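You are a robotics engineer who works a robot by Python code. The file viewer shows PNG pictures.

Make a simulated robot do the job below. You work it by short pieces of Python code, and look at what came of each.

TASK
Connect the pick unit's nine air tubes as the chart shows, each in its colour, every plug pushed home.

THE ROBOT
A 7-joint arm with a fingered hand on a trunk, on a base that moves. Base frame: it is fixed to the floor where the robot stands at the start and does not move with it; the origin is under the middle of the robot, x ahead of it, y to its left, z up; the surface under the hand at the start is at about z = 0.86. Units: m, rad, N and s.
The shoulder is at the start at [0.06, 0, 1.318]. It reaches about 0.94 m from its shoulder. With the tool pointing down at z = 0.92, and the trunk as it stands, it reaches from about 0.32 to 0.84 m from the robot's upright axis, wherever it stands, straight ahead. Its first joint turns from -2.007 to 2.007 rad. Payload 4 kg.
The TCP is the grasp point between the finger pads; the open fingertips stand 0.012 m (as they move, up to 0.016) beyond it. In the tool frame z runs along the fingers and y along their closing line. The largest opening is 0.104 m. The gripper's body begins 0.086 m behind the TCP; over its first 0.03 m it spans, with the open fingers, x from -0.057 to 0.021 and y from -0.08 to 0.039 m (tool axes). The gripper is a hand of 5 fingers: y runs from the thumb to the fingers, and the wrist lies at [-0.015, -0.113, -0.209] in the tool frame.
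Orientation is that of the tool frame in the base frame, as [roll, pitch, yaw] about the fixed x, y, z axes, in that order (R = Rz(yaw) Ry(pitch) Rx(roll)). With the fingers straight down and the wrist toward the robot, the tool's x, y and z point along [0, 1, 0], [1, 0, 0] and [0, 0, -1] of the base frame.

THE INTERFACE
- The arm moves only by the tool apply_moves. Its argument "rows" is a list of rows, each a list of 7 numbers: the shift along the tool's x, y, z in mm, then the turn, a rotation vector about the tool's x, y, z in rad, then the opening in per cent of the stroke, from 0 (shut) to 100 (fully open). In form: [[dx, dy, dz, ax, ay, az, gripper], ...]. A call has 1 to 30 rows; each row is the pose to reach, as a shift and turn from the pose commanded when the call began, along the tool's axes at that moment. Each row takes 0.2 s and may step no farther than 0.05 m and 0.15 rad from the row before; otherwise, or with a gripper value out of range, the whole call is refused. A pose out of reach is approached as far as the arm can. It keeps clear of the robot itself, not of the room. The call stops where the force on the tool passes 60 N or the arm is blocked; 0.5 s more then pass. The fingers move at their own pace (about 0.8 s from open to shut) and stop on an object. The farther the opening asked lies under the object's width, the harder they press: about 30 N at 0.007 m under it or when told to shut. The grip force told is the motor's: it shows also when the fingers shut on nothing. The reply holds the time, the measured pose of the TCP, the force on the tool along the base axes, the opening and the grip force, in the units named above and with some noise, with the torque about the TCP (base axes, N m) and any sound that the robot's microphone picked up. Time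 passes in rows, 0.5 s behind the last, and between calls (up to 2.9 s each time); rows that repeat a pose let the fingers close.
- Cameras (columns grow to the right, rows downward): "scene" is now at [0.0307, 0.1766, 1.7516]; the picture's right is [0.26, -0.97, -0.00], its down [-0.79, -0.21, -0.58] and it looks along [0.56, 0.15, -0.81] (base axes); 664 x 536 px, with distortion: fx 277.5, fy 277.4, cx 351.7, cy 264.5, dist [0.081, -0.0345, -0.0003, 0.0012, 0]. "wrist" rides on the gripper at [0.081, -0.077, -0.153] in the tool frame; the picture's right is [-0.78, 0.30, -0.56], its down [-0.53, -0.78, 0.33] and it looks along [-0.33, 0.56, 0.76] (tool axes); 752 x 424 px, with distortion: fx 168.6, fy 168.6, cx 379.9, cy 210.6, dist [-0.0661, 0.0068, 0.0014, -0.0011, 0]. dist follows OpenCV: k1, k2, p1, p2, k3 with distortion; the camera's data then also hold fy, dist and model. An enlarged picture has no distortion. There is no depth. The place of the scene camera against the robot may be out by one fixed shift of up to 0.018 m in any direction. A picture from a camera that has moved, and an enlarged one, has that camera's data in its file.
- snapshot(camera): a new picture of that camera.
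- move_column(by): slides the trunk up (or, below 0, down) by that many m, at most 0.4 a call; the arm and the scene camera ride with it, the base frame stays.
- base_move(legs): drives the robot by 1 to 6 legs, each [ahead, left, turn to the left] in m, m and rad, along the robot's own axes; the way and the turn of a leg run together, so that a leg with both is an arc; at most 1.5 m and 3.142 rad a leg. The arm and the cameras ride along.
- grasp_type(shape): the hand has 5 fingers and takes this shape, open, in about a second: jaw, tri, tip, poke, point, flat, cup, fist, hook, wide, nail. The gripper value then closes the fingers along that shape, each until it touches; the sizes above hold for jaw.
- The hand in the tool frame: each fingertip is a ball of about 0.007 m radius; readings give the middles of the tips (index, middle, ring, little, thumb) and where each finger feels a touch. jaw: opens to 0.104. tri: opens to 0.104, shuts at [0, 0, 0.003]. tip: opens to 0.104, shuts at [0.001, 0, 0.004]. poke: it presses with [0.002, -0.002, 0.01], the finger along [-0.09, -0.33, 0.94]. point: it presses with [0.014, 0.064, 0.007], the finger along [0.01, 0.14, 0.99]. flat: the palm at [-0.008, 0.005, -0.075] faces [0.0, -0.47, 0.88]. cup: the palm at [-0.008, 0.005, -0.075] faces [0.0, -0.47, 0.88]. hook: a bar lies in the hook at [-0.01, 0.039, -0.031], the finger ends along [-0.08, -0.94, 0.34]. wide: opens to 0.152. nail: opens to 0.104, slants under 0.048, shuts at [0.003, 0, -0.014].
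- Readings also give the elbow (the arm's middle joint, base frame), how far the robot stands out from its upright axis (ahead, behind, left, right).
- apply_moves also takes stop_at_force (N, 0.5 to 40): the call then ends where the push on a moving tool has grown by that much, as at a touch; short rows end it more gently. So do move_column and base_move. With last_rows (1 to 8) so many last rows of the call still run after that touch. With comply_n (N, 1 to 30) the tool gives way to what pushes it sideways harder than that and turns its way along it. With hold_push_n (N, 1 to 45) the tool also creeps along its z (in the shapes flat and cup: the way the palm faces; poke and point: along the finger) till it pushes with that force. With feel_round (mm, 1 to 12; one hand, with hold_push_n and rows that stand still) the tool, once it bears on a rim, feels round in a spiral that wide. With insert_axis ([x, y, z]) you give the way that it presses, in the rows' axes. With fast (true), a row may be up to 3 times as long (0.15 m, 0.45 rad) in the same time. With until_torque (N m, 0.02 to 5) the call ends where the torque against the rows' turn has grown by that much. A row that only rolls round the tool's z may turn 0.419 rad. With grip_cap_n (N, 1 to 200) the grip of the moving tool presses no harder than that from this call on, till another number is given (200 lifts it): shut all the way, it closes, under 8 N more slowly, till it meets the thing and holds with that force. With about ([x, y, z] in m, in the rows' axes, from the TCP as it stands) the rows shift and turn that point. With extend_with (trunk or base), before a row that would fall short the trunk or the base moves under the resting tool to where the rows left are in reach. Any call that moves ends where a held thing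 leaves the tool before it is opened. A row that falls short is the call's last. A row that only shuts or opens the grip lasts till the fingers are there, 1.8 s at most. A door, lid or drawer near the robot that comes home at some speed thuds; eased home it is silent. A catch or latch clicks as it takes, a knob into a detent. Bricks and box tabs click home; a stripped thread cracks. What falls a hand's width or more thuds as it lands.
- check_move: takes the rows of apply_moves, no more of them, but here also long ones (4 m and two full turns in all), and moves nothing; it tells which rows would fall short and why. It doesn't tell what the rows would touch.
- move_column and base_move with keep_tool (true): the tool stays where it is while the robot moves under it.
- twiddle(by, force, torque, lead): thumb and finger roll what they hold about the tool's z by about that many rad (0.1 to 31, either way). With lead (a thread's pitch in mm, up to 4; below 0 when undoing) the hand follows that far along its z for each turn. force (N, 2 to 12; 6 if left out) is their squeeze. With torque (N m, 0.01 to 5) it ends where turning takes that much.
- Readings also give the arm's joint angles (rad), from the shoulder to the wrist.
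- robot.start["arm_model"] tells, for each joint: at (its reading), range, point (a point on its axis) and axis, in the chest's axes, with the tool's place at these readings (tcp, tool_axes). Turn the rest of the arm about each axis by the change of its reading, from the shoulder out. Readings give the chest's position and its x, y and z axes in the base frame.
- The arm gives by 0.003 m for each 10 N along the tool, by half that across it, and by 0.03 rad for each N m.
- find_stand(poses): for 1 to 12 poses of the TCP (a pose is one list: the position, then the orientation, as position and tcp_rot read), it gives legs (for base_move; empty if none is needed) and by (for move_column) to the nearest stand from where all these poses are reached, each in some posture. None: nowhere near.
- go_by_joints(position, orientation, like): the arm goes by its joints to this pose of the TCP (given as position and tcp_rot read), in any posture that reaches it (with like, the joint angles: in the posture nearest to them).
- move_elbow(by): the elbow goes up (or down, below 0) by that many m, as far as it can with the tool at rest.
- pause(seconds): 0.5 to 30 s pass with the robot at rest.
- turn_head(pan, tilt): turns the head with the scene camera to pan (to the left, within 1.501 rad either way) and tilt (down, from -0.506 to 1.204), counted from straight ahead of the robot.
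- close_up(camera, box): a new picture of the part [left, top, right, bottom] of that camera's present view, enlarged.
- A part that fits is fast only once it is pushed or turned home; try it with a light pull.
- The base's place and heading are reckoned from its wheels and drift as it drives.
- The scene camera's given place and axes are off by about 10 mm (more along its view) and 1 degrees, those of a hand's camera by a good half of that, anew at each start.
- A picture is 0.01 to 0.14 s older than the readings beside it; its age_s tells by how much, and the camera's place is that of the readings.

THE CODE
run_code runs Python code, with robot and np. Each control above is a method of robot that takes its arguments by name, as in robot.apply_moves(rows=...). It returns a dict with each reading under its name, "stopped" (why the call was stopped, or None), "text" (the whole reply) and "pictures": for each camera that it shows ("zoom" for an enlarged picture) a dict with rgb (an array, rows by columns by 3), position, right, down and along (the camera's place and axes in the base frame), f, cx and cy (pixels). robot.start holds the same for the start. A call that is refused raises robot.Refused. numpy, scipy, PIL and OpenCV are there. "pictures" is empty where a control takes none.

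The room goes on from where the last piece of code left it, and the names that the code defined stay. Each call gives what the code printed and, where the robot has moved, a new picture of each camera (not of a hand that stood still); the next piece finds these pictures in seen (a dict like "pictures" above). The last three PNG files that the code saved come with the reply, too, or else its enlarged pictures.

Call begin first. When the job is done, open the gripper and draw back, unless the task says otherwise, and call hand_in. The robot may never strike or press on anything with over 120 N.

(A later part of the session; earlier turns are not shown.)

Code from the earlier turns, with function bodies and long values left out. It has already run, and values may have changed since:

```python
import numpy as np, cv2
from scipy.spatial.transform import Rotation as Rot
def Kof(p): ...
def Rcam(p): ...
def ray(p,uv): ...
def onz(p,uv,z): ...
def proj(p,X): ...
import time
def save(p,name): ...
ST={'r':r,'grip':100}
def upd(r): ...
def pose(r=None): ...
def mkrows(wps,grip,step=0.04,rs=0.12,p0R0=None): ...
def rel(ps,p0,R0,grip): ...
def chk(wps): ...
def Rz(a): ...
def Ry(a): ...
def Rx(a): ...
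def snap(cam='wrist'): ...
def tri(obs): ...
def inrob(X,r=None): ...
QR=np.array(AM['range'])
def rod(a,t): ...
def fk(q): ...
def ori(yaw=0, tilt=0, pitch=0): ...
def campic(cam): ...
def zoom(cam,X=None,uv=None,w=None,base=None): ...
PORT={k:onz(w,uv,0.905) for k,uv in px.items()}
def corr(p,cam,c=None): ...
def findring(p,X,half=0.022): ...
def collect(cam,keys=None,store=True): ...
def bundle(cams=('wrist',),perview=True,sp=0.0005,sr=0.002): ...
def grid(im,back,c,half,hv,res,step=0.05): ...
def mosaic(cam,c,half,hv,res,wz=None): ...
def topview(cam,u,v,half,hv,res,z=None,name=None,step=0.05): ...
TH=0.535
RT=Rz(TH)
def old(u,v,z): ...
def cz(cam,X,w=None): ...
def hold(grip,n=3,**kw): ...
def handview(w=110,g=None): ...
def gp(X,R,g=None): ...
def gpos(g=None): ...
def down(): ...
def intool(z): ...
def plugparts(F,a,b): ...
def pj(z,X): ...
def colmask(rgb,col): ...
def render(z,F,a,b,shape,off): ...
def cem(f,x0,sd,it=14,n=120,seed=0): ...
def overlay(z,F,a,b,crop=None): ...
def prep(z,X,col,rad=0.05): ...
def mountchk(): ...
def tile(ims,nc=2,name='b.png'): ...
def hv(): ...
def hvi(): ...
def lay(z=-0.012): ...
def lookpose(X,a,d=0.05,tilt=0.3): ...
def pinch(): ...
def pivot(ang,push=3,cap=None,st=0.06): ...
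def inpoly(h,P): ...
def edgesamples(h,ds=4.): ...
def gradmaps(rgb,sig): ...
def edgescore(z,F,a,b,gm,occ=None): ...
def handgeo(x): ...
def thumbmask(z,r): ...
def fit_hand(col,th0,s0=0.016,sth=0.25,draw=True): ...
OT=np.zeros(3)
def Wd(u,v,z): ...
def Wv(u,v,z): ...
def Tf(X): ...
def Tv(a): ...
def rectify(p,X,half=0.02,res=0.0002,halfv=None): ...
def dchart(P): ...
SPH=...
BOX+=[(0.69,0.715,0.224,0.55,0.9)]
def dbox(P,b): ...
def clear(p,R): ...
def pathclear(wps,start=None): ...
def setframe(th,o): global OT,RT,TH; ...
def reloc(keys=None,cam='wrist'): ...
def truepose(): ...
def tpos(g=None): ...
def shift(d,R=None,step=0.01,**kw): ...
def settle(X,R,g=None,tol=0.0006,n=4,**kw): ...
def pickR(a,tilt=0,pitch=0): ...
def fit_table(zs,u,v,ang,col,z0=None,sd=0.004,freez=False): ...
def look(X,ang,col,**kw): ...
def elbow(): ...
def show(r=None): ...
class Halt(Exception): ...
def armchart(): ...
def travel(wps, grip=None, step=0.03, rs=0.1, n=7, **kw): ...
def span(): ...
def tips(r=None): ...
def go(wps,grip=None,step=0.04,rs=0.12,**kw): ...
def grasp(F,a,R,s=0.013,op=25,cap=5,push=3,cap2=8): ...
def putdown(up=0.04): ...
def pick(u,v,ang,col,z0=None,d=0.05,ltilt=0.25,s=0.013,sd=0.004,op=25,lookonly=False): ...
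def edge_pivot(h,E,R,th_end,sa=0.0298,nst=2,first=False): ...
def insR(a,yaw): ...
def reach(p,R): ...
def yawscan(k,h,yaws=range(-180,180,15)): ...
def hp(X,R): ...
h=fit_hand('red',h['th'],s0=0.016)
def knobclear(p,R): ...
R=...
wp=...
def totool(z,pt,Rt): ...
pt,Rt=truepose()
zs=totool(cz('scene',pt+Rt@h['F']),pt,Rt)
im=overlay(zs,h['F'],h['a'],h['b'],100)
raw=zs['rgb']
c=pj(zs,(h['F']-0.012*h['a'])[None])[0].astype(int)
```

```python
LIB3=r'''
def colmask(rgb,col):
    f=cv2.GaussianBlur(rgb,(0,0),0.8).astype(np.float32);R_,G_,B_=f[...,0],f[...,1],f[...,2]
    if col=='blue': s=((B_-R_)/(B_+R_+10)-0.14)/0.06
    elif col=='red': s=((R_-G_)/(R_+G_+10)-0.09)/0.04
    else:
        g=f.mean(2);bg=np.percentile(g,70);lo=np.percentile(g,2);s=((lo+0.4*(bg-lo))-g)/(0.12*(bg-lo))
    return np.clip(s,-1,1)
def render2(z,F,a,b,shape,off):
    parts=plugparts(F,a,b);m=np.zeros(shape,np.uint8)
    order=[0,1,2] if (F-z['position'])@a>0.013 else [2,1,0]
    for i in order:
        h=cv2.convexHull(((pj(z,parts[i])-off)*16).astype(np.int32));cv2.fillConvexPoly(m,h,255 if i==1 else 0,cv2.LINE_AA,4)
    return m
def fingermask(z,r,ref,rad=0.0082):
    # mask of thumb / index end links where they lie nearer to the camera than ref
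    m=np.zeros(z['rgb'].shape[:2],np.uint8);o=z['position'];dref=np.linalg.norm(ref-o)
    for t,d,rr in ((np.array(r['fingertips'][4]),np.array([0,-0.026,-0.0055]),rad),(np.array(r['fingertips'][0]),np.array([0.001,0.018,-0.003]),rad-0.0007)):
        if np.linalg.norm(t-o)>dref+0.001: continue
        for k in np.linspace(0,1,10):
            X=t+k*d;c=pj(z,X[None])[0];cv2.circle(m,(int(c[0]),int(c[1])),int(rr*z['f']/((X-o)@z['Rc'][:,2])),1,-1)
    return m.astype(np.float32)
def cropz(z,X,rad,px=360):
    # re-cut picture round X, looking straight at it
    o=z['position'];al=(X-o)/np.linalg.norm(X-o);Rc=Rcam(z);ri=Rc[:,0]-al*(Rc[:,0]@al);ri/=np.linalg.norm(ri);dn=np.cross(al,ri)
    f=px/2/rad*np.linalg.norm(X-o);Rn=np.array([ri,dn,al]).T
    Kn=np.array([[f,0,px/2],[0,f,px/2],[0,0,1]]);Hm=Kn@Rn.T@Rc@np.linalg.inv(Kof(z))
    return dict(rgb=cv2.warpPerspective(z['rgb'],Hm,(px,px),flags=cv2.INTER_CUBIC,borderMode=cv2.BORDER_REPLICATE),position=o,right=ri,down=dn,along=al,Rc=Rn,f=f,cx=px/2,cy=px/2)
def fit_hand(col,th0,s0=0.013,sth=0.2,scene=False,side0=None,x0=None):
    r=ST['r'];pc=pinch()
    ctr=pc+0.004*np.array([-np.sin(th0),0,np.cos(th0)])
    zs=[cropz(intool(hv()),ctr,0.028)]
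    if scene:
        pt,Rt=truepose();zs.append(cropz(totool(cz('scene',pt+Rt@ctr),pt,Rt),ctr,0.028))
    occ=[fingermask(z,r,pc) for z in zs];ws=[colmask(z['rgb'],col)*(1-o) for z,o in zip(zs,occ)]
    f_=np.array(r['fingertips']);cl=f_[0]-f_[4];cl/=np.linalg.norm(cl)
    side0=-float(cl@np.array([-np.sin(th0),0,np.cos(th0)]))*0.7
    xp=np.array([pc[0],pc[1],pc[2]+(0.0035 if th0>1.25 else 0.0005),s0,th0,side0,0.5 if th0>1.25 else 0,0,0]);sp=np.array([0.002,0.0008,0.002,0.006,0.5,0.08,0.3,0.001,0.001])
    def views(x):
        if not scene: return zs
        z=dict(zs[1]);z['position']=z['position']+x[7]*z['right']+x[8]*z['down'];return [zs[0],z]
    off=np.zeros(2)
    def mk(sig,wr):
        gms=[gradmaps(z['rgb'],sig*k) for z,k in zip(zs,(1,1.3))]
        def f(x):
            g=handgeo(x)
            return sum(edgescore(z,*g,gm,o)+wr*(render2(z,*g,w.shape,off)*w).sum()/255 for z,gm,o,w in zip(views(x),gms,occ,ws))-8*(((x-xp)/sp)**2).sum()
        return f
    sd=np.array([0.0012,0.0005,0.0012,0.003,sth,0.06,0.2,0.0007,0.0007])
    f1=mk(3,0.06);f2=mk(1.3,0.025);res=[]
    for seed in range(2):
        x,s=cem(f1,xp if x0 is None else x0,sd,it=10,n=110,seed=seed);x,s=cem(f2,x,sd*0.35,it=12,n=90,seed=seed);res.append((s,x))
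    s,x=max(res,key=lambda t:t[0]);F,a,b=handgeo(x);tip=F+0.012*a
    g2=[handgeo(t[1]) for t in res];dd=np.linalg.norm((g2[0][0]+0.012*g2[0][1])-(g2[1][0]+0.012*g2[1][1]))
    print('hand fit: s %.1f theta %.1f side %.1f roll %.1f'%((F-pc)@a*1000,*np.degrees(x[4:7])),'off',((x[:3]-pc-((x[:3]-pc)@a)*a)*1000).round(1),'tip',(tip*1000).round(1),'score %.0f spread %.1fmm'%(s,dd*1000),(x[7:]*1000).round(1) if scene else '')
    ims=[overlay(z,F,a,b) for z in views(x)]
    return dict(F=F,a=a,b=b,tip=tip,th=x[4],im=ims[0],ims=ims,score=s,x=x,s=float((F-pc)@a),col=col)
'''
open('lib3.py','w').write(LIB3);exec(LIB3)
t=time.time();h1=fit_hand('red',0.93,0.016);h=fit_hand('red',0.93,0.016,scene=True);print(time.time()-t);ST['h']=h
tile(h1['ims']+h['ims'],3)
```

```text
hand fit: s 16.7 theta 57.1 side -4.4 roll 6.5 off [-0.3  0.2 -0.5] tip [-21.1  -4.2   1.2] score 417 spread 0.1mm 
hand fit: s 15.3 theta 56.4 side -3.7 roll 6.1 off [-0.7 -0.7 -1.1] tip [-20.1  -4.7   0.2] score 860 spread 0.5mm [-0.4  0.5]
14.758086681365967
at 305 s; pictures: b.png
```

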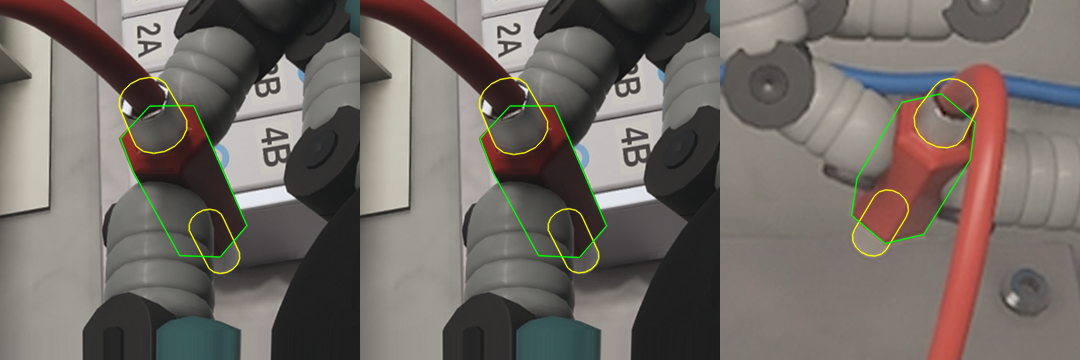

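```python
for y in (-135,-150,-165):
    R=insR(h['a'],np.radians(y));print(y,knobclear(PORT['AIR']-R@h['F'],R),reach(PORT['AIR']-R@h['F'],R))
yf=-150;Rf=insR(h['a'],np.radians(yf))
wp=[gp(Wd(0.6,-0.1,1.17),ori(0.8,0.2)),gp(Wd(0.62,-0.05,1.19),ori(-0.5,0)),gp(Wd(0.64,0.0,1.19),ori(-1.6,0)),gp(Wd(0.66,0.05,1.18),ori(np.radians(yf),0.2)),hp(Wd(0.68,0.08,1.10),Rf)]
print(chk(wp));travel(wp,rs=0.1,n=10);tips();upd(robot.pause(seconds=2));show()
save(cz('scene',Wd(0.7,0.05,1.0),w=200),'b.png')
```

```text
-135 (np.int64(2), np.float64(0.0084), np.int64(14), np.float64(-0.0008)) 0.6624994463557119
-150 (np.int64(0), np.float64(0.0166), np.int64(13), np.float64(0.001)) 0.7001988916481082
-165 (np.int64(0), np.float64(0.022), np.int64(1), np.float64(0.0059)) 0.7310487852110186
would fall short: row 3, 4 (row 3: joint 7 at its end (1 is at the shoulder); short by 0.038 m and 0.785 rad; another posture of the arm reaches the last pose; with extend_with the robot looks for a place from which the rows are in reach)
fingertips at the last pose, as now bent (base frame): [[0.54, 0.405, 1.129], [0.506, 0.436, 1.144], [0.495, 0.445, 1.133], [0.485, 0.451, 1.126], [0.548, 0.424, 1.128]]
G [ 0.6279 -0.0341  1.1897] F [-0.1, -0.4, -0.4] elbow [0.332 0.32  1.355] arm-chart 0.192 q [-1.304, 1.454, -1.768, 2.225, -1.698, -1.016, 3.0] 
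Traceback (most recent call last):
  File "code51", line 6, in <module>
    print(chk(wp));travel(wp,rs=0.1,n=10);tips();upd(robot.pause(seconds=2));show()
                   ~~~~~~^^^^^^^^^^^^^^^^
Halt: fell short: , -6.283]
trunk travel left (down, up): [-0.894, 0.096]
robot x, y, heading: [0.1621, 0.0739, 0.538]
stands out: [0.489, 0.276, 0.41, 0.276]
chest position: [0.1629, 0.0787, 1.3144]
chest axes: [[0.8621, 0.5068, -0.001], [-0.5068, 0.8621, -0.0016], [0.0001, 0.0019, 1.0]]
head pan, tilt: [0.0, 1.052]
at 314 s; pictures: scene, wrist
```

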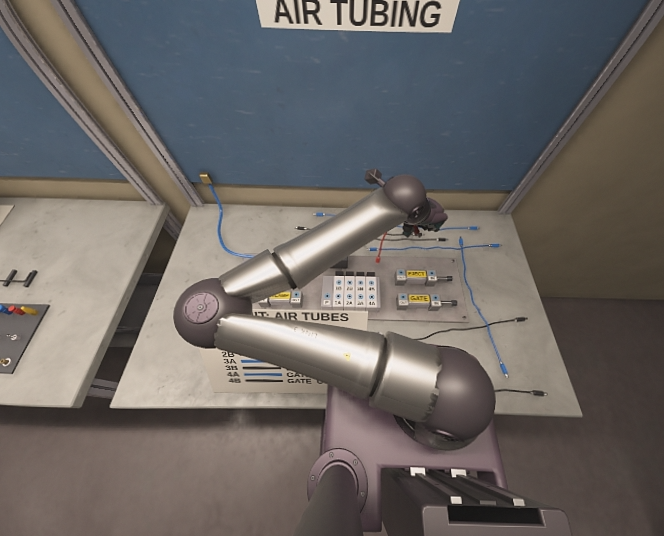

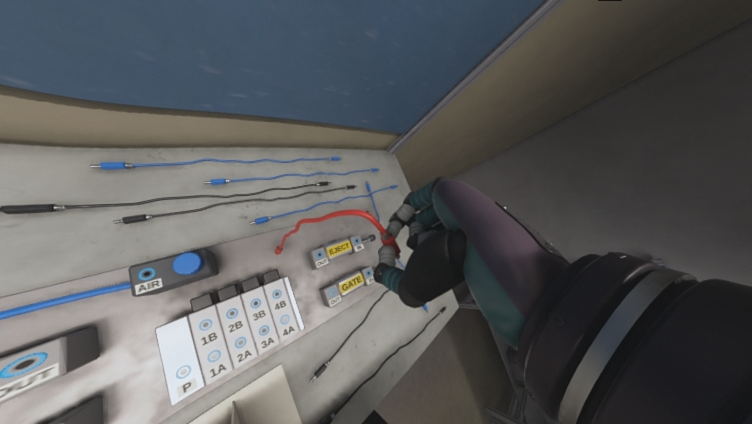

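```python
LIB4=r'''
def chest():
    r=ST['r'];return np.array(r['chest axes']).T,np.array(r['chest position'])
def ik1(p,R,q,it=60):
    C,c=chest();p=C.T@(p-c);R=C.T@R;q=np.array(q,float)
    for i in range(it):
        pp,RR,ps,ax=fk(q);e=np.concatenate([p-pp,0.25*Rot.from_matrix(R@RR.T).as_rotvec()])
        J=np.vstack([np.cross(ax,pp-ps).T,0.25*ax.T]);Jp=J.T@np.linalg.inv(J@J.T+1e-4*np.eye(6))
        g=np.array([np.cross(ax[j],ps[3]-ps[j])[2] if j<3 else 0 for j in range(7)])
        dq=Jp@e+(np.eye(7)-Jp@J)@(g*0.6 if i<it-10 else 0*g);dq*=min(1,0.4/np.abs(dq).max())
        q=np.clip(q+dq,QR[:,0],QR[:,1])
    pp,RR,ps,ax=fk(q);return q,np.linalg.norm(p-pp)+0.25*np.linalg.norm(Rot.from_matrix(R@RR.T).as_rotvec())
def iks(p,R):
    out=[]
    for q5,q6 in ((-2,-1),(-0.7,-1),(0.7,-1),(2,-1),(-2,1),(-0.7,1),(0.7,1),(2,1)):
        for q7 in (-1.5,1.5):
            q,e=ik1(p,R,[0,1.1,0,1.4,q5,q6,q7])
            if e<0.003 and not any(np.abs(q-o).max()<0.3 for o in out): out.append(q)
    return sorted(out,key=lambda q:-np.minimum(q-QR[:,0],QR[:,1]-q)[4:].min())
def rpy(R): return Rot.from_matrix(R).as_euler('xyz').tolist()
def jointpath(q1):
    C,c=chest();q0=np.array(ST['r']['joint angles']);cs=[];lo=9
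    for t in np.linspace(0,1,30):
        pp,RR,ps,ax=fk(q0+(q1-q0)*t);cs.append(clear(C@pp+c,C@RR))
    return {k:min(c_[k] for c_ in cs) for k in cs[0]}
def byjoints(p,R,q):
    r=upd(robot.go_by_joints(position=list(map(float,p)),orientation=rpy(R),like=list(map(float,q))));show();return r
_travel0=travel
def travel(wps,grip=None,force=False,**kw):
    t=chk(wps)
    if 'fall short' in t and not force: raise Halt(t.split('\nfingertips')[0])
    return _travel0(wps,grip,**kw)
'''
open('lib4.py','w').write(LIB4);exec(LIB4)
tips()
tg=hp(PORT['AIR']+[0,0,0.0],Rf)
for q in iks(*tg): print('AIR',q.round(2))
mid=gp(Wd(0.62,0.0,1.28),ori(-1.6,0.2))
for q in iks(*mid): print('mid',q.round(2),jointpath(q))
print(Tf(gpos()))
```

```text
w 0.0051 gf 15.9 F [-0.1, -0.4, -0.4] i [3.5, 7.9, -14.4] t [2.8, -13.0, -14.6] touch [2.2, 3.8, -12.0] [3.0, -7.9, -14.0] 
mid [-1.27  0.3  -1.02  1.98 -0.48  1.08  2.17] {'chart': 0.185, 'wall': 0.201, 'table': 0.324, 'unit': 0.267, 'plugs': 9.0}
mid [-0.84  0.2  -0.51  1.98 -0.63  1.16  2.31] {'chart': 0.185, 'wall': 0.216, 'table': 0.311, 'unit': 0.258, 'plugs': 9.0}
mid [-0.52  0.17 -0.16  1.98 -0.69  1.19  2.36] {'chart': 0.185, 'wall': 0.231, 'table': 0.272, 'unit': 0.219, 'plugs': 9.0}
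mid [-0.04  0.18  0.37  1.98 -0.77  1.25  2.43] {'chart': 0.162, 'wall': 0.229, 'table': 0.208, 'unit': 0.152, 'plugs': 9.0}
mid [ 0.04  0.19  0.47  1.98  2.35 -1.26 -0.7 ] {'chart': 0.157, 'wall': 0.14, 'table': 0.268, 'unit': 0.195, 'plugs': 9.0}
mid [-0.28  0.17  0.11  1.98  2.41 -1.22 -0.75] {'chart': 0.177, 'wall': 0.138, 'table': 0.29, 'unit': 0.214, 'plugs': 9.0}
mid [-1.14  0.25 -0.86  1.98  2.6  -1.11 -0.91] {'chart': 0.185, 'wall': 0.159, 'table': 0.321, 'unit': 0.251, 'plugs': 9.0}
mid [-1.52  0.88 -1.64  1.98 -2.86 -1.02 -1.65] {'chart': 0.167, 'wall': 0.263, 'table': 0.315, 'unit': 0.26, 'plugs': 9.0}
[ 0.6279 -0.0341  1.1897]
at 314 s; pictures: none, as the robot has not moved
```

```python
def baseto(u,v,turn=0,**kw):
    x,y,h_=ST['r']['robot x, y, heading'];d=Rz(-h_)@(Wd(u,v,0)-[x,y,0])
    r=upd(robot.base_move(legs=[[float(d[0]),float(d[1]),turn]],**kw));print('base',Tf([*r['robot x, y, heading'][:2],0]),r['robot x, y, heading'][2]-TH,r['stopped']);return r
r=shift(Wv(0,-0.03,0.09),step=0.03);show()
baseto(0.18,0.13);show()
tg=hp(PORT['AIR']+[0,0,0.0],Rf)
for q in iks(*tg): print('AIR',q.round(2))
mid=gp(Wd(0.64,0.08,1.25),ori(-2.3,0.3))
for q in iks(*mid): print('mid',q.round(2),jointpath(q))
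```

```text
G [ 0.6268 -0.0632  1.2799] F [-1.1, 0.7, -0.7] elbow [0.359 0.301 1.406] arm-chart 0.218 q [-1.213, 1.304, -1.991, 2.133, -1.895, -1.134, 2.923] 
base [0.1798 0.1277 0.    ] -0.005028292346518248 None
G [0.6319 0.0818 1.2795] F [-0.4, 0.6, 0.5] elbow [0.362 0.447 1.406] arm-chart 0.215 q [-1.213, 1.304, -1.993, 2.133, -1.895, -1.134, 2.923] 
AIR [-0.52  1.52  0.03  1.   -0.75  1.63 -2.42]
AIR [-0.51  1.52  0.06  1.    2.37 -1.63  0.73]
AIR [-0.99  1.76 -0.96  1.   -2.86 -1.5   0.21]
mid [ 0.    0.42  0.25  1.78  2.47 -1.45 -0.24] {'chart': 0.203, 'wall': 0.103, 'table': 0.37, 'unit': 0.271, 'plugs': 9.0}
mid [-0.46  0.43 -0.32  1.78 -0.48  1.35  2.74] {'chart': 0.203, 'wall': 0.178, 'table': 0.359, 'unit': 0.278, 'plugs': 9.0}
mid [-0.35  0.42 -0.18  1.78  2.61 -1.37 -0.35] {'chart': 0.203, 'wall': 0.11, 'table': 0.384, 'unit': 0.291, 'plugs': 9.0}
mid [-0.07  0.42  0.16  1.78 -0.64  1.43  2.88] {'chart': 0.199, 'wall': 0.184, 'table': 0.29, 'unit': 0.228, 'plugs': 9.0}
mid [-1.12  0.97 -1.43  1.78 -2.86 -1.27 -1.09] {'chart': 0.171, 'wall': 0.215, 'table': 0.357, 'unit': 0.277, 'plugs': 9.0}
at 318 s; pictures: scene, wrist
```

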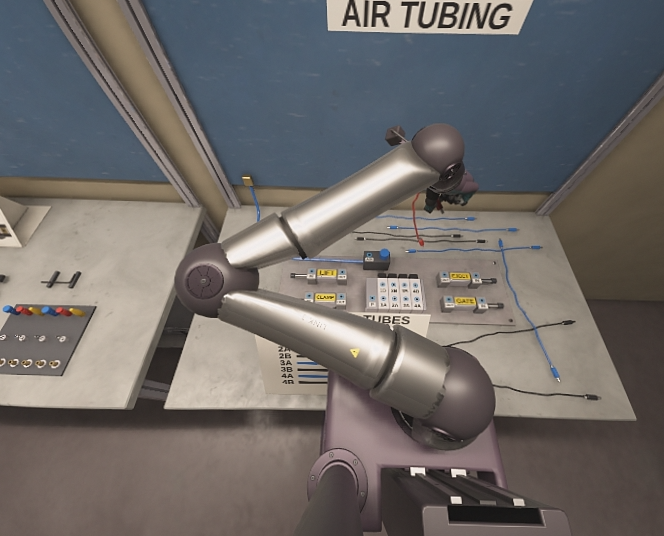

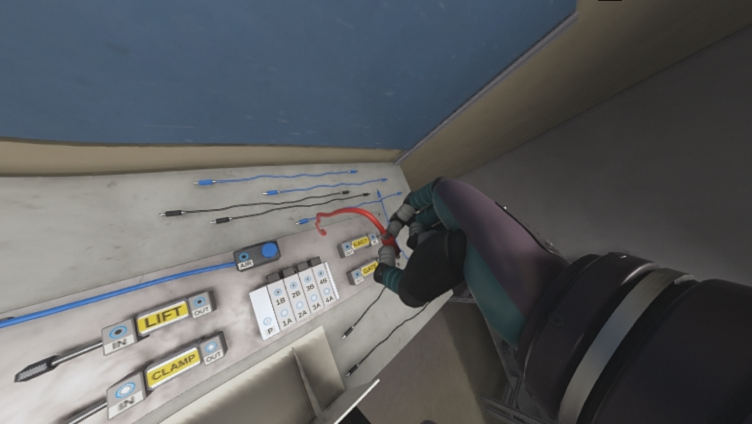

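```python
def fkw(q):
    C,c=chest();pp,RR,ps,ax=fk(np.array(q,float));return C@pp+c,C@RR
def toq(q,dry=False):
    q=np.array(q,float);c=jointpath(q);p,R=fkw(q);print('->',Tf(p),c)
    if dry: return
    if c['chart']<0.05 or c['wall']<0.05 or c['unit']<0.1: raise Halt('joint path')
    r=byjoints(p,R,q)
    if r['stopped']: raise Halt(r['stopped'])
toq([-0.2,0.05,-0.2,2.1,-1.9,-0.3,2.3]);tips()
toq([-0.2,0.05,-0.2,2.1,2.5,-0.3,-1.6]);tips()
wp=[gp(Wd(0.66,0.06,1.22),ori(-2.3,0.3)),hp(Wd(0.68,0.08,1.12),Rf)]
travel(wp);tips();upd(robot.pause(seconds=3));show()
o=reloc()
save(cz('scene',Wd(0.7,0.05,1.0),w=200),'b.png')
```

```text
-> [0.7065 0.2219 1.3135] {'chart': 0.164, 'wall': 0.213, 'table': 0.266, 'unit': 0.179, 'plugs': 9.0}
Traceback (most recent call last):
  File "code54", line 10, in <module>
    toq([-0.2,0.05,-0.2,2.1,-1.9,-0.3,2.3]);tips()
    ~~~^^^^^^^^^^^^^^^^^^^^^^^^^^^^^^^^^^^^
  File "code54", line 8, in toq
    r=byjoints(p,R,q)
Refused: it found no way there; nothing moved
at 321 s; pictures: scene, wrist
```

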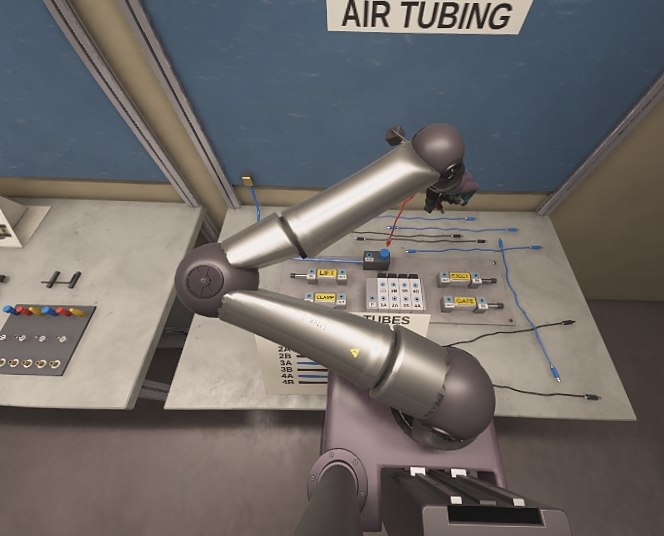

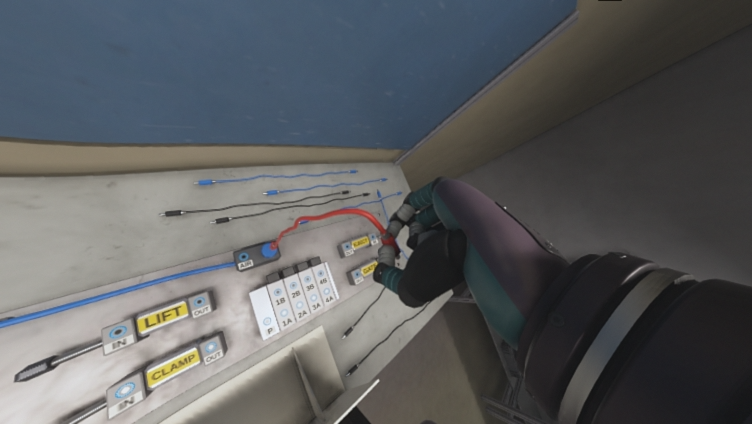

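```python
qa=np.array([-0.1,0.05,-0.1,2.1,-1.9,-0.35,2.0])
pa,Ra=fkw(qa);print(Tf(pa));print(chk([(pa,Ra)]))
travel([(pa,Ra)],n=10);show()
r=upd(robot.move_elbow(by=0.2));show()
q=np.array(r['joint angles']);print(q)
qb=q.copy();qb[4]=2.5;qb[6]=q[6]-(2.5-q[4])+0.4;qb[5]=-0.3
toq(qb,dry=True)
```

```text
[0.6981 0.2231 1.3066]
every row is in reach
fingertips at the last pose, as now bent (base frame): [[0.49, 0.551, 1.323], [0.49, 0.52, 1.36], [0.498, 0.504, 1.36], [0.506, 0.493, 1.361], [0.474, 0.537, 1.319]]
G [0.6932 0.2209 1.3211] F [0.0, -1.1, -0.1] elbow [0.326 0.391 1.533] arm-chart 0.217 q [-1.264, 0.895, -1.791, 2.108, -1.318, -1.236, 1.941] 
G [0.6935 0.2211 1.3206] F [0.1, 0.0, -0.5] elbow [0.263 0.2   1.657] arm-chart 0.216 q [-1.3, 0.206, -1.41, 2.107, -1.689, -0.546, 1.885] 
[-1.3    0.206 -1.41   2.107 -1.689 -0.546  1.885]
-> [0.6944 0.0667 1.2915] {'chart': 0.283, 'wall': 0.168, 'table': 0.434, 'unit': 0.341, 'plugs': 9.0}
at 327 s; pictures: scene, wrist
```

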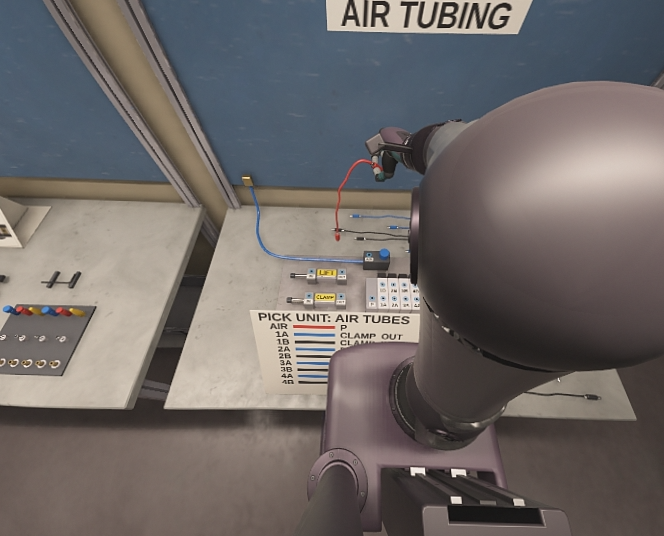

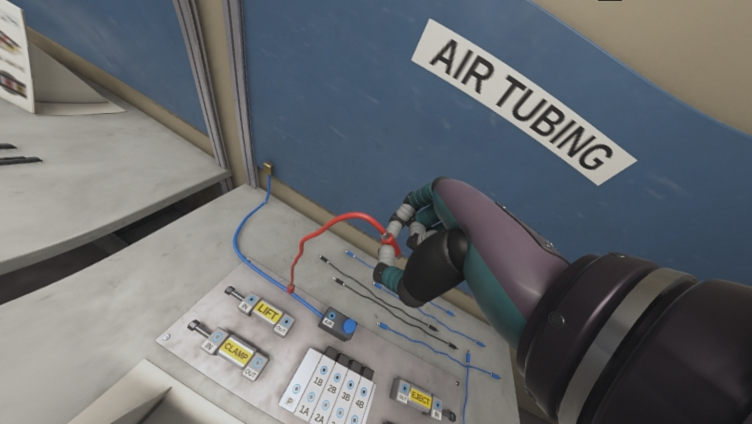

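```python
toq(qb);tips()
wp=[gp(Wd(0.66,0.06,1.24),ori(-1.2,0.1)),gp(Wd(0.66,0.06,1.22),ori(-2.3,0.3)),hp(Wd(0.68,0.08,1.12),Rf)]
travel(wp,n=12);tips();upd(robot.pause(seconds=6));show()
o=reloc()
save(cz('scene',Wd(0.7,0.05,1.0),w=200),'b.png')
```

```text
-> [0.6944 0.0667 1.2915] {'chart': 0.283, 'wall': 0.168, 'table': 0.434, 'unit': 0.341, 'plugs': 9.0}
Traceback (most recent call last):
  File "code56", line 2, in <module>
    toq(qb);tips()
    ~~~^^^^
  File "code54", line 8, in toq
    r=byjoints(p,R,q)
Refused: it found no way there; nothing moved
at 327 s; pictures: scene, wrist
```

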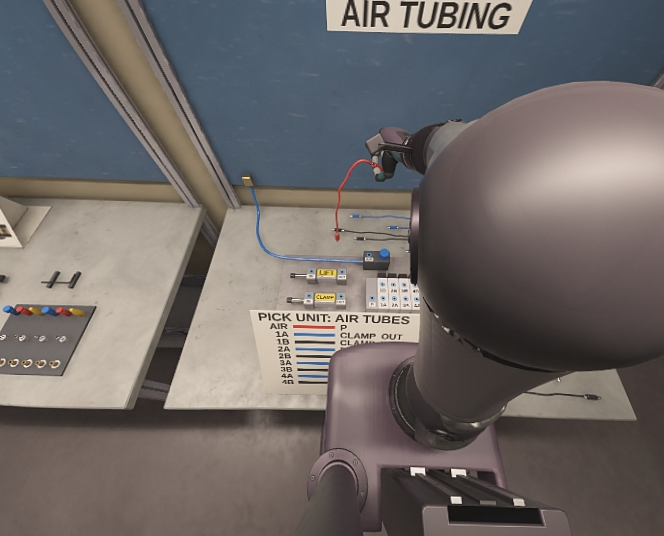

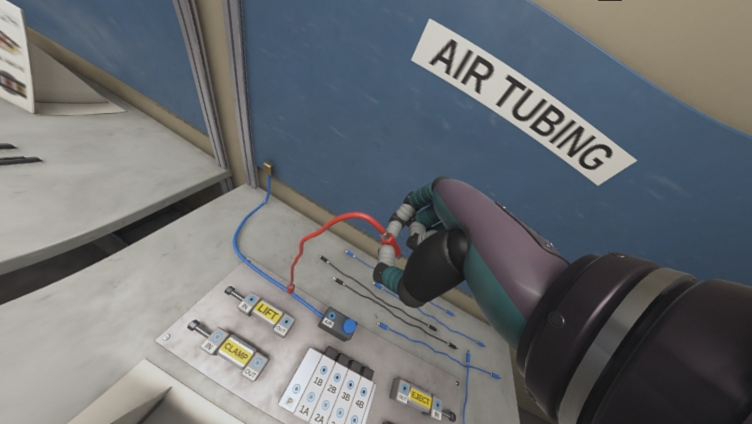

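```python
q0=np.array(ST['r']['joint angles'])
qs=[]
for t in np.linspace(0,1,15)[1:]:
    q=q0.copy();q[:4]=q0[:4]+(np.array([0.0,0.2,0.0,2.1])-q0[:4])*min(1,t*2);q[4]=q0[4]+(2.3-q0[4])*t;q[5]=-0.55;q[6]=q0[6]+(-1.5-q0[6])*t;qs.append(q)
wp=[fkw(q) for q in qs];print([Tf(p).round(2) for p,R in wp][::3]);print(pathclear(wp))
print(chk(wp+[gp(Wd(0.66,0.06,1.24),ori(-1.2,0.1)),gp(Wd(0.66,0.06,1.22),ori(-2.3,0.3)),hp(Wd(0.68,0.08,1.12),Rf),hp(PORT['AIR'],Rf)]))
for w in wp:
    r=go([w],step=0.03,rs=0.1);print(r['joint angles'],r['stopped'])
tips()
```

```text
[array([0.72, 0.23, 1.32]), array([0.78, 0.21, 1.35]), array([0.8 , 0.12, 1.35]), array([0.76, 0.04, 1.3 ]), array([0.69, 0.05, 1.23])]
{'chart': 0.228, 'wall': 0.147, 'table': 0.358, 'unit': 0.27, 'plugs': 9.0}
every row is in reach
fingertips at the last pose, as now bent (base frame): [[0.495, 0.527, 0.964], [0.462, 0.558, 0.979], [0.451, 0.568, 0.968], [0.442, 0.573, 0.96], [0.504, 0.546, 0.963]]
[-1.182, 0.25, -1.3, 2.105, -1.391, -0.595, 1.658] None
[-1.131, 0.307, -1.267, 2.108, -1.126, -0.653, 1.492] None
[-1.107, 0.377, -1.269, 2.107, -0.894, -0.705, 1.374] None
[-1.094, 0.436, -1.285, 2.105, -0.71, -0.717, 1.314] None
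[-1.114, 0.51, -1.328, 2.105, -0.536, -0.705, 1.281] None
[-1.107, 0.562, -1.356, 2.108, -0.415, -0.653, 1.264] None
[-1.122, 0.614, -1.395, 2.107, -0.321, -0.557, 1.288] None
[-1.138, 0.665, -1.428, 2.107, -0.26, -0.433, 1.283] None
[-1.143, 0.681, -1.445, 2.103, -0.248, -0.284, 1.279] None
[-1.127, 0.653, -1.422, 2.103, -0.258, -0.138, 1.278] None
[-1.127, 0.607, -1.393, 2.112, -0.278, 0.01, 1.26] None
[-1.07, 0.52, -1.299, 2.101, -0.283, 0.159, 1.225] None
[-1.005, 0.419, -1.18, 2.1, -0.295, 0.305, 1.203] None
[-0.915, 0.353, -1.044, 2.105, -0.225, 0.405, 1.136] None
w 0.0054 gf 15.8 F [0.0, 0.2, 0.1] i [4.4, 8.0, -14.4] t [2.7, -13.3, -14.7] touch [1.8, 3.9, -11.6] [3.1, -7.7, -13.8]
at 342 s; pictures: scene, wrist
```

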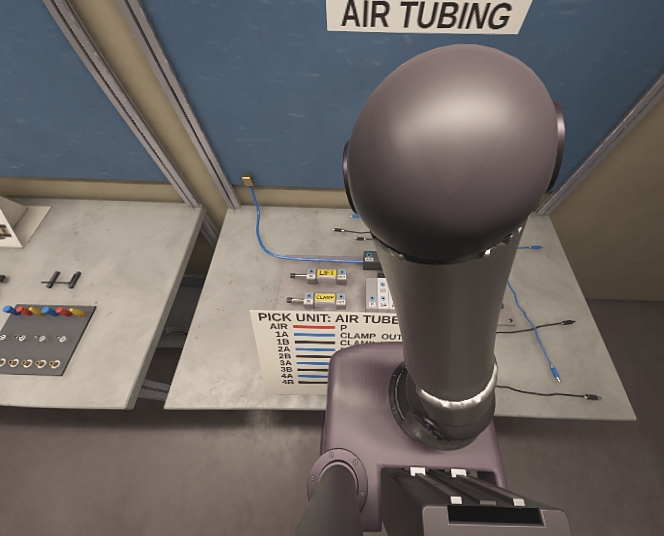

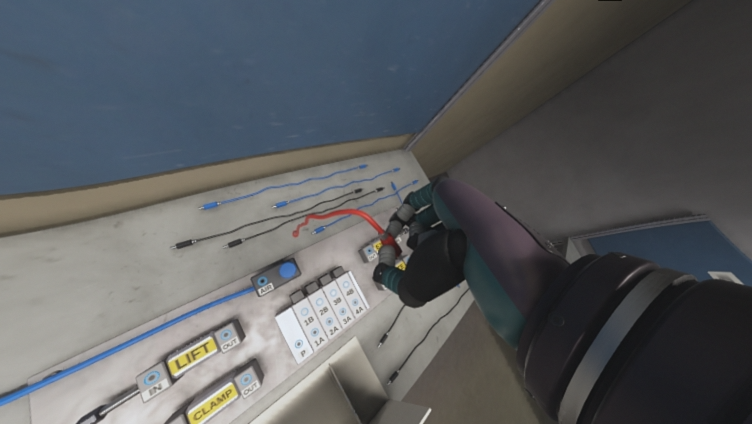

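```python
def armclear(q):
    C,c=chest();pp,RR,ps,ax=fk(q);W=ps@C.T+c
    P=np.vstack([np.linspace(W[1],W[3],10),np.linspace(W[3],W[5],10)]);return Tf(W[3]).round(3),round(dchart(P).min()-0.06,3)
wp=[gp(Wd(0.66,0.06,1.24),ori(-1.2,0.1)),gp(Wd(0.66,0.06,1.22),ori(-2.3,0.3)),hp(Wd(0.68,0.08,1.12),Rf),hp(PORT['AIR'],Rf)]
print(chk(wp))
q=np.array(ST['r']['joint angles'])
for p_,R_ in wp:
    q,e=ik1(p_,R_,q);print(q.round(2),round(e,4),armclear(q))
q0=np.array(ST['r']['joint angles']);qf=q0.copy();qf[4]+=np.pi-0.3;qf[5]=-qf[5];qf[6]-=np.pi-0.3
try: toq(qf)
except Exception as e: print(e)
```

```text
would fall short: row 4 (row 4: the arm would meet the robot's body; short by 0.079 m and 0.0 rad; another posture of the arm reaches the last pose; with extend_with the robot looks for a place from which the rows are in reach)
fingertips at the last pose, as now bent (base frame): [[0.495, 0.526, 0.965], [0.462, 0.557, 0.98], [0.451, 0.566, 0.969], [0.442, 0.572, 0.961], [0.504, 0.545, 0.964]]
[-0.75  0.28 -0.77  2.05 -0.64  0.66  1.73] 0.0 (array([0.314, 0.197, 1.65 ]), np.float64(0.217))
[-0.36  0.52 -0.27  1.74 -0.51  1.28  2.75] 0.0 (array([0.405, 0.191, 1.618]), np.float64(0.217))
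[-1.07  1.4  -1.16  1.61  0.14  1.2   3.  ] 0.0037 (array([0.409, 0.432, 1.373]), np.float64(0.161))
[-1.1   2.02 -1.46  1.    0.81  1.65  3.  ] 0.0301 (array([0.386, 0.41 , 1.161]), np.float64(-0.027))
-> [0.6701 0.0469 1.2224] {'chart': 0.226, 'wall': 0.196, 'table': 0.357, 'unit': 0.266, 'plugs': 9.0}
it found no way there; nothing moved
at 343 s; pictures: scene, wrist
```

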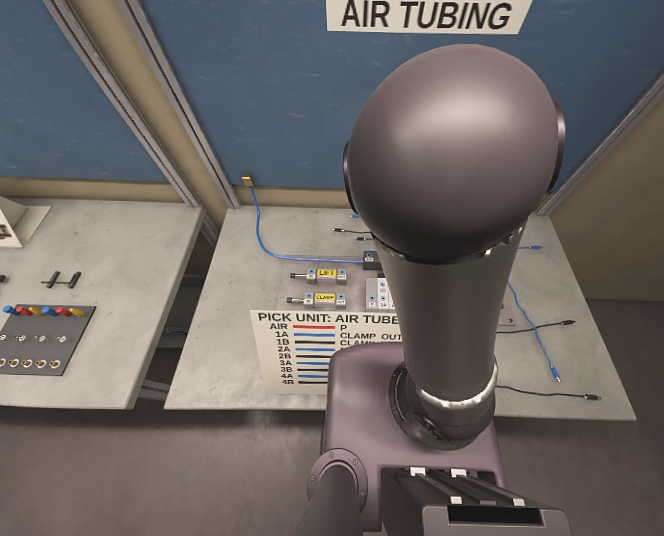

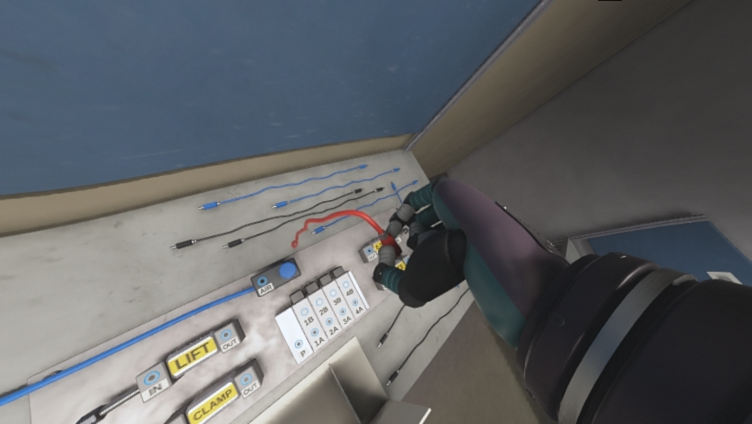

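```python
def viaq(qlist,n=6):
    for qt in qlist:
        q0=np.array(ST['r']['joint angles']);qt=np.array([q0[i] if v is None else v for i,v in enumerate(qt)])
        wp=[fkw(q0+(qt-q0)*t) for t in np.linspace(0,1,n+1)[1:]]
        c=pathclear(wp)
        if c['chart']<0.05 or c['wall']<0.05 or c['unit']<0.1: raise Halt(str(c))
        r=go(wp,step=0.03,rs=0.1);print(r['joint angles'],r['stopped'])
N_=None
viaq([[N_,N_,N_,N_,0.3,0.8,0.6],[N_,N_,N_,N_,1.0,0.8,0.0],[N_,N_,N_,N_,1.6,0.7,-0.4],[N_,N_,N_,N_,N_,-0.7,N_]]);tips()
wp=[gp(Wd(0.66,0.06,1.24),ori(-1.2,0.1)),gp(Wd(0.66,0.06,1.22),ori(-2.3,0.3)),hp(Wd(0.68,0.08,1.12),Rf),hp(PORT['AIR'],Rf)]
print(Tf(gpos()),chk(wp))
```

```text
[-0.674, 0.25, -0.75, 2.115, 0.119, 0.773, 0.752] None
[-0.422, 0.208, -0.464, 2.119, 0.918, 0.735, 0.063] None
[-0.339, 0.195, -0.363, 2.119, 1.576, 0.675, -0.391] None
[-0.429, 0.188, -0.466, 2.133, 1.58, -0.677, -0.386] None
w 0.0054 gf 15.8 F [0.8, 1.4, 0.3] i [4.4, 8.0, -14.4] t [2.7, -13.3, -14.7] touch [1.6, 3.9, -12.4] [2.8, -8.3, -14.1] 
[ 0.7077 -0.0017  1.3106] every row is in reach
fingertips at the last pose, as now bent (base frame): [[0.497, 0.526, 0.963], [0.464, 0.557, 0.977], [0.452, 0.566, 0.966], [0.443, 0.572, 0.959], [0.506, 0.545, 0.961]]
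at 354 s; pictures: scene, wrist
```

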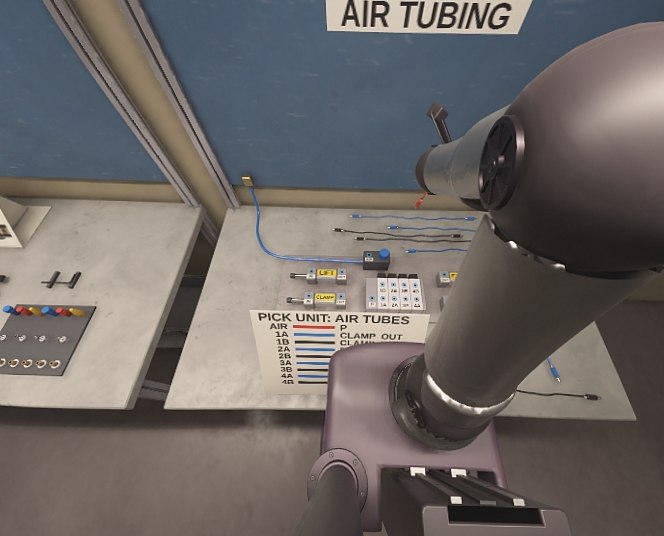

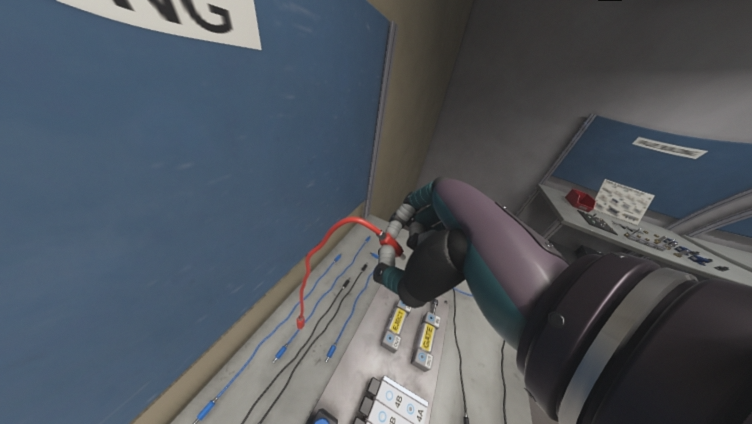

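```python
wp=[gp(Wd(0.66,0.05,1.22),ori(-2.0,0.2)),hp(Wd(0.66,0.08,1.12),Rf)]
travel(wp,n=12);tips();upd(robot.pause(seconds=1));show()
h=fit_hand('red',1.1,0.0155,scene=True);ST['h']=h;tile(h['ims'])
```

```text
w 0.0054 gf 15.5 F [0.0, 0.2, -0.4] i [4.4, 8.0, -14.4] t [2.7, -13.3, -14.7] touch [1.1, 4.3, -12.5] [2.9, -8.3, -14.1] 
G [0.6582 0.0783 1.1467] F [0.1, -0.7, -0.4] elbow [0.466 0.311 1.515] arm-chart 0.201 q [-0.684, 0.962, -0.445, 1.693, 2.545, -1.3, 0.482] 
hand fit: s 17.7 theta 76.3 side -4.0 roll 12.1 off [0.2 0.4 1. ] tip [-25.1  -4.3  -6.5] score 641 spread 0.7mm [-0.1  0.2]
at 363 s; pictures: scene, wrist, b.png
```

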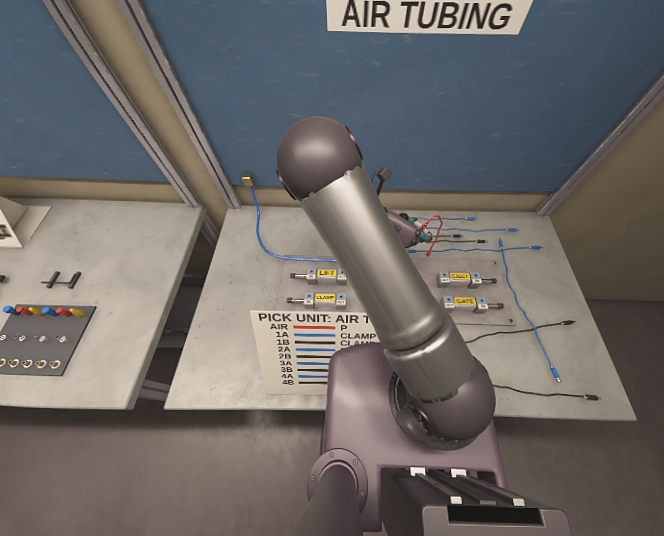

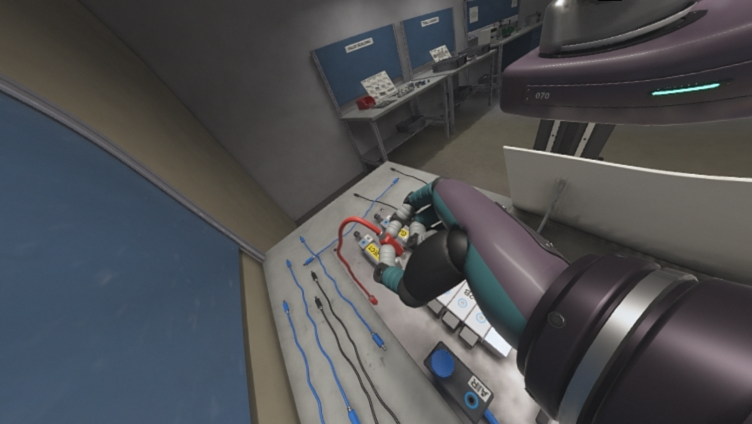

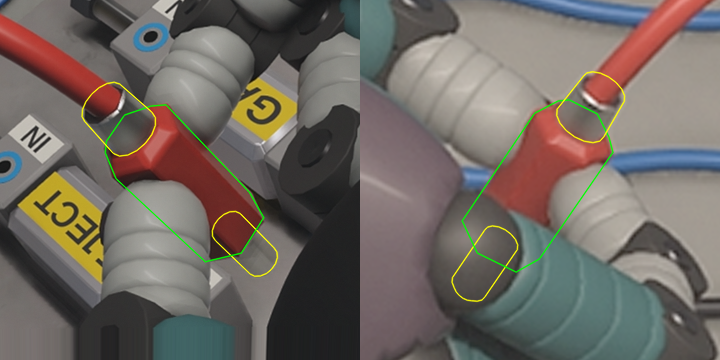

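```python
o=reloc()
for y in (-140,-150,-160,-170,-180,-190):
    R=insR(h['a'],np.radians(y));p=PORT['AIR']-R@h['F'];q,e=ik1(p,R,ST['r']['joint angles'])
    Q=(p+SPH[:,:3]@R.T-OT)@RT;D=np.array([dbox(Q,b)-SPH[:,3] for b in BOX]);i=np.argsort(D.ravel())[:3]
    print(y,clear(p,R),[(int(k//len(SPH)),int(k%len(SPH)),round(D.ravel()[k],4)) for k in i],q.round(2),round(e,3),armclear(q))
tile([np.zeros((8,8,3),np.uint8)])
```

```text
reloc 4 TH 0.5361 shift mm [ 1.5  0.9 -0. ] max res mm 0.3
-140 {'chart': 0.215, 'wall': 0.231, 'table': 0.048, 'unit': -0.004, 'plugs': 9.0} [(2, 14, np.float64(-0.0037)), (2, 13, np.float64(-0.0026)), (10, 20, np.float64(-0.001))] [-0.64  1.67 -0.04  0.96  2.2  -1.69  0.94] 0.0 (array([0.521, 0.337, 1.279]), np.float64(0.088))
-150 {'chart': 0.237, 'wall': 0.212, 'table': 0.048, 'unit': -0.005, 'plugs': 9.0} [(2, 13, np.float64(-0.0049)), (10, 20, np.float64(-0.0009)), (2, 11, np.float64(0.0002))] [-0.61  1.74 -0.06  0.77  2.32 -1.83  0.87] 0.0 (array([0.525, 0.326, 1.255]), np.float64(0.091))
-160 {'chart': 0.244, 'wall': 0.173, 'table': 0.048, 'unit': -0.002, 'plugs': 9.0} [(10, 17, np.float64(-0.0015)), (2, 13, np.float64(-0.0008)), (2, 11, np.float64(0.0002))] [-0.57  1.84 -0.1   0.53  2.44 -1.99  0.82] 0.0 (array([0.526, 0.311, 1.222]), np.float64(0.071))
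-170 {'chart': 0.252, 'wall': 0.135, 'table': 0.048, 'unit': -0.002, 'plugs': 9.0} [(10, 17, np.float64(-0.002)), (2, 11, np.float64(0.0007)), (2, 10, np.float64(0.0012))] [-0.51  2.06 -0.41  0.03  2.77 -2.01  0.69] 0.124 (array([0.512, 0.279, 1.15 ]), np.float64(0.011))
-180 {'chart': 0.255, 'wall': 0.099, 'table': 0.048, 'unit': 0.001, 'plugs': 9.0} [(2, 11, np.float64(0.0012)), (2, 10, np.float64(0.0022)), (2, 9, np.float64(0.0045))] [-0.4   2.18 -0.43  0.03  2.85 -2.01  0.73] 0.181 (array([0.508, 0.239, 1.115]), np.float64(-0.013))
-190 {'chart': 0.259, 'wall': 0.067, 'table': 0.048, 'unit': 0.002, 'plugs': 9.0} [(2, 11, np.float64(0.0016)), (2, 10, np.float64(0.0039)), (2, 9, np.float64(0.0067))] [-0.33  2.24 -0.32  0.03  2.86 -2.01  0.81] 0.242 (array([0.501, 0.218, 1.097]), np.float64(-0.029))
at 363 s; pictures: b.png
```

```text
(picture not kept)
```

```python
R=insR(h['a'],np.radians(-155))
travel([hp(Wd(0.66,0.05,1.10),R)]);upd(robot.pause(seconds=1))
w=corr(campic('wrist'),'wrist');s_=corr(campic('scene'),'scene')
save(cz('scene',Wd(0.7,0.02,1.0),w=160),'b.png');show()
```

```text
G [0.6576 0.0485 1.1309] F [0.2, 0.5, 0.2] elbow [0.49  0.344 1.437] arm-chart 0.163 q [-0.714, 1.213, -0.529, 1.6, 2.515, -1.379, 0.752]
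at 366 s; pictures: scene, wrist, b.png
```

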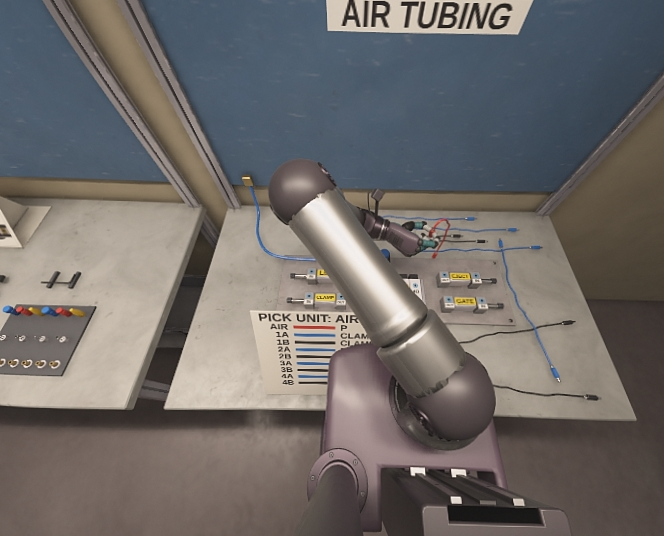

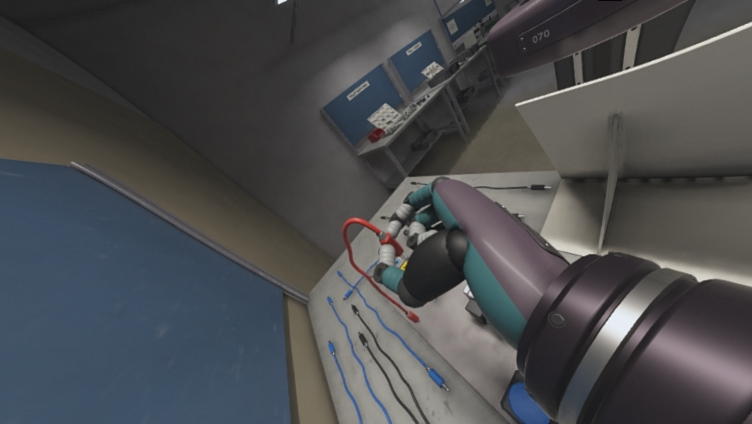

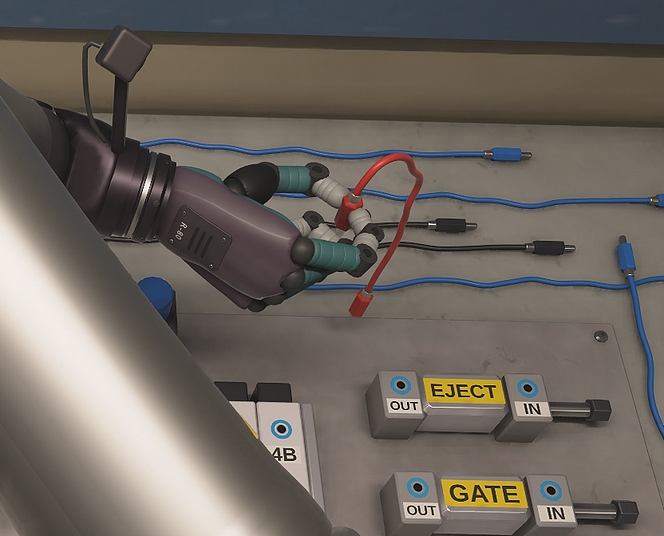

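```python
X,e=tri([(w,(414,318)),(s_,(435,255))]);print(Tf(X),e)
d=Tv(X-gpos())
g0=np.array([0.712,-0.03,0.895])-d
print(g0)
wp=[gp(Wd(g0[0],g0[1],g0[2]+0.03),R),gp(Wd(*g0),R),gp(Wd(g0[0]+0.005,g0[1]+0.06,g0[2]-0.04),R),gp(Wd(0.70,0.15,1.025),R),hp(PORT['AIR']+[0,0,0.025],R)]
print(pathclear(wp));travel(wp,step=0.015,n=20);show();tips()
o=collect('wrist',['AIR'],store=False);print({k:Tv(v[1]-PORT[k]) for k,v in o.items()})
h=fit_hand('red',h['th'],0.017,scene=True);ST['h']=h;tile(h['ims'])
save(cz('scene',Wd(0.72,0.1,0.9),w=140),'a.png')
```

```text
[ 0.7155 -0.0226  0.9208] [1.8, 1.8]
[0.654  0.0411 1.1051]
{'chart': 0.15, 'wall': 0.192, 'table': 0.085, 'unit': 0.02, 'plugs': 9.0}
G [0.7002 0.2081 0.9895] F [-0.4, -0.5, -0.5] elbow [0.513 0.35  1.28 ] arm-chart 0.103 q [-0.679, 1.667, -0.253, 0.817, 2.562, -1.827, 0.799] 
w 0.0053 gf 16.0 F [-0.4, -0.5, -0.5] i [4.4, 8.0, -14.4] t [2.7, -13.3, -14.7] touch [1.8, 3.7, -12.4] [1.4, -8.4, -14.4] 
{}
hand fit: s 17.7 theta 76.4 side -4.0 roll 66.0 off [0.2 0.3 1. ] tip [-25.   -4.4  -6.6] score 769 spread 1.2mm [-0.3 -0.6]
at 370 s; pictures: scene, wrist, b.png, a.png
```

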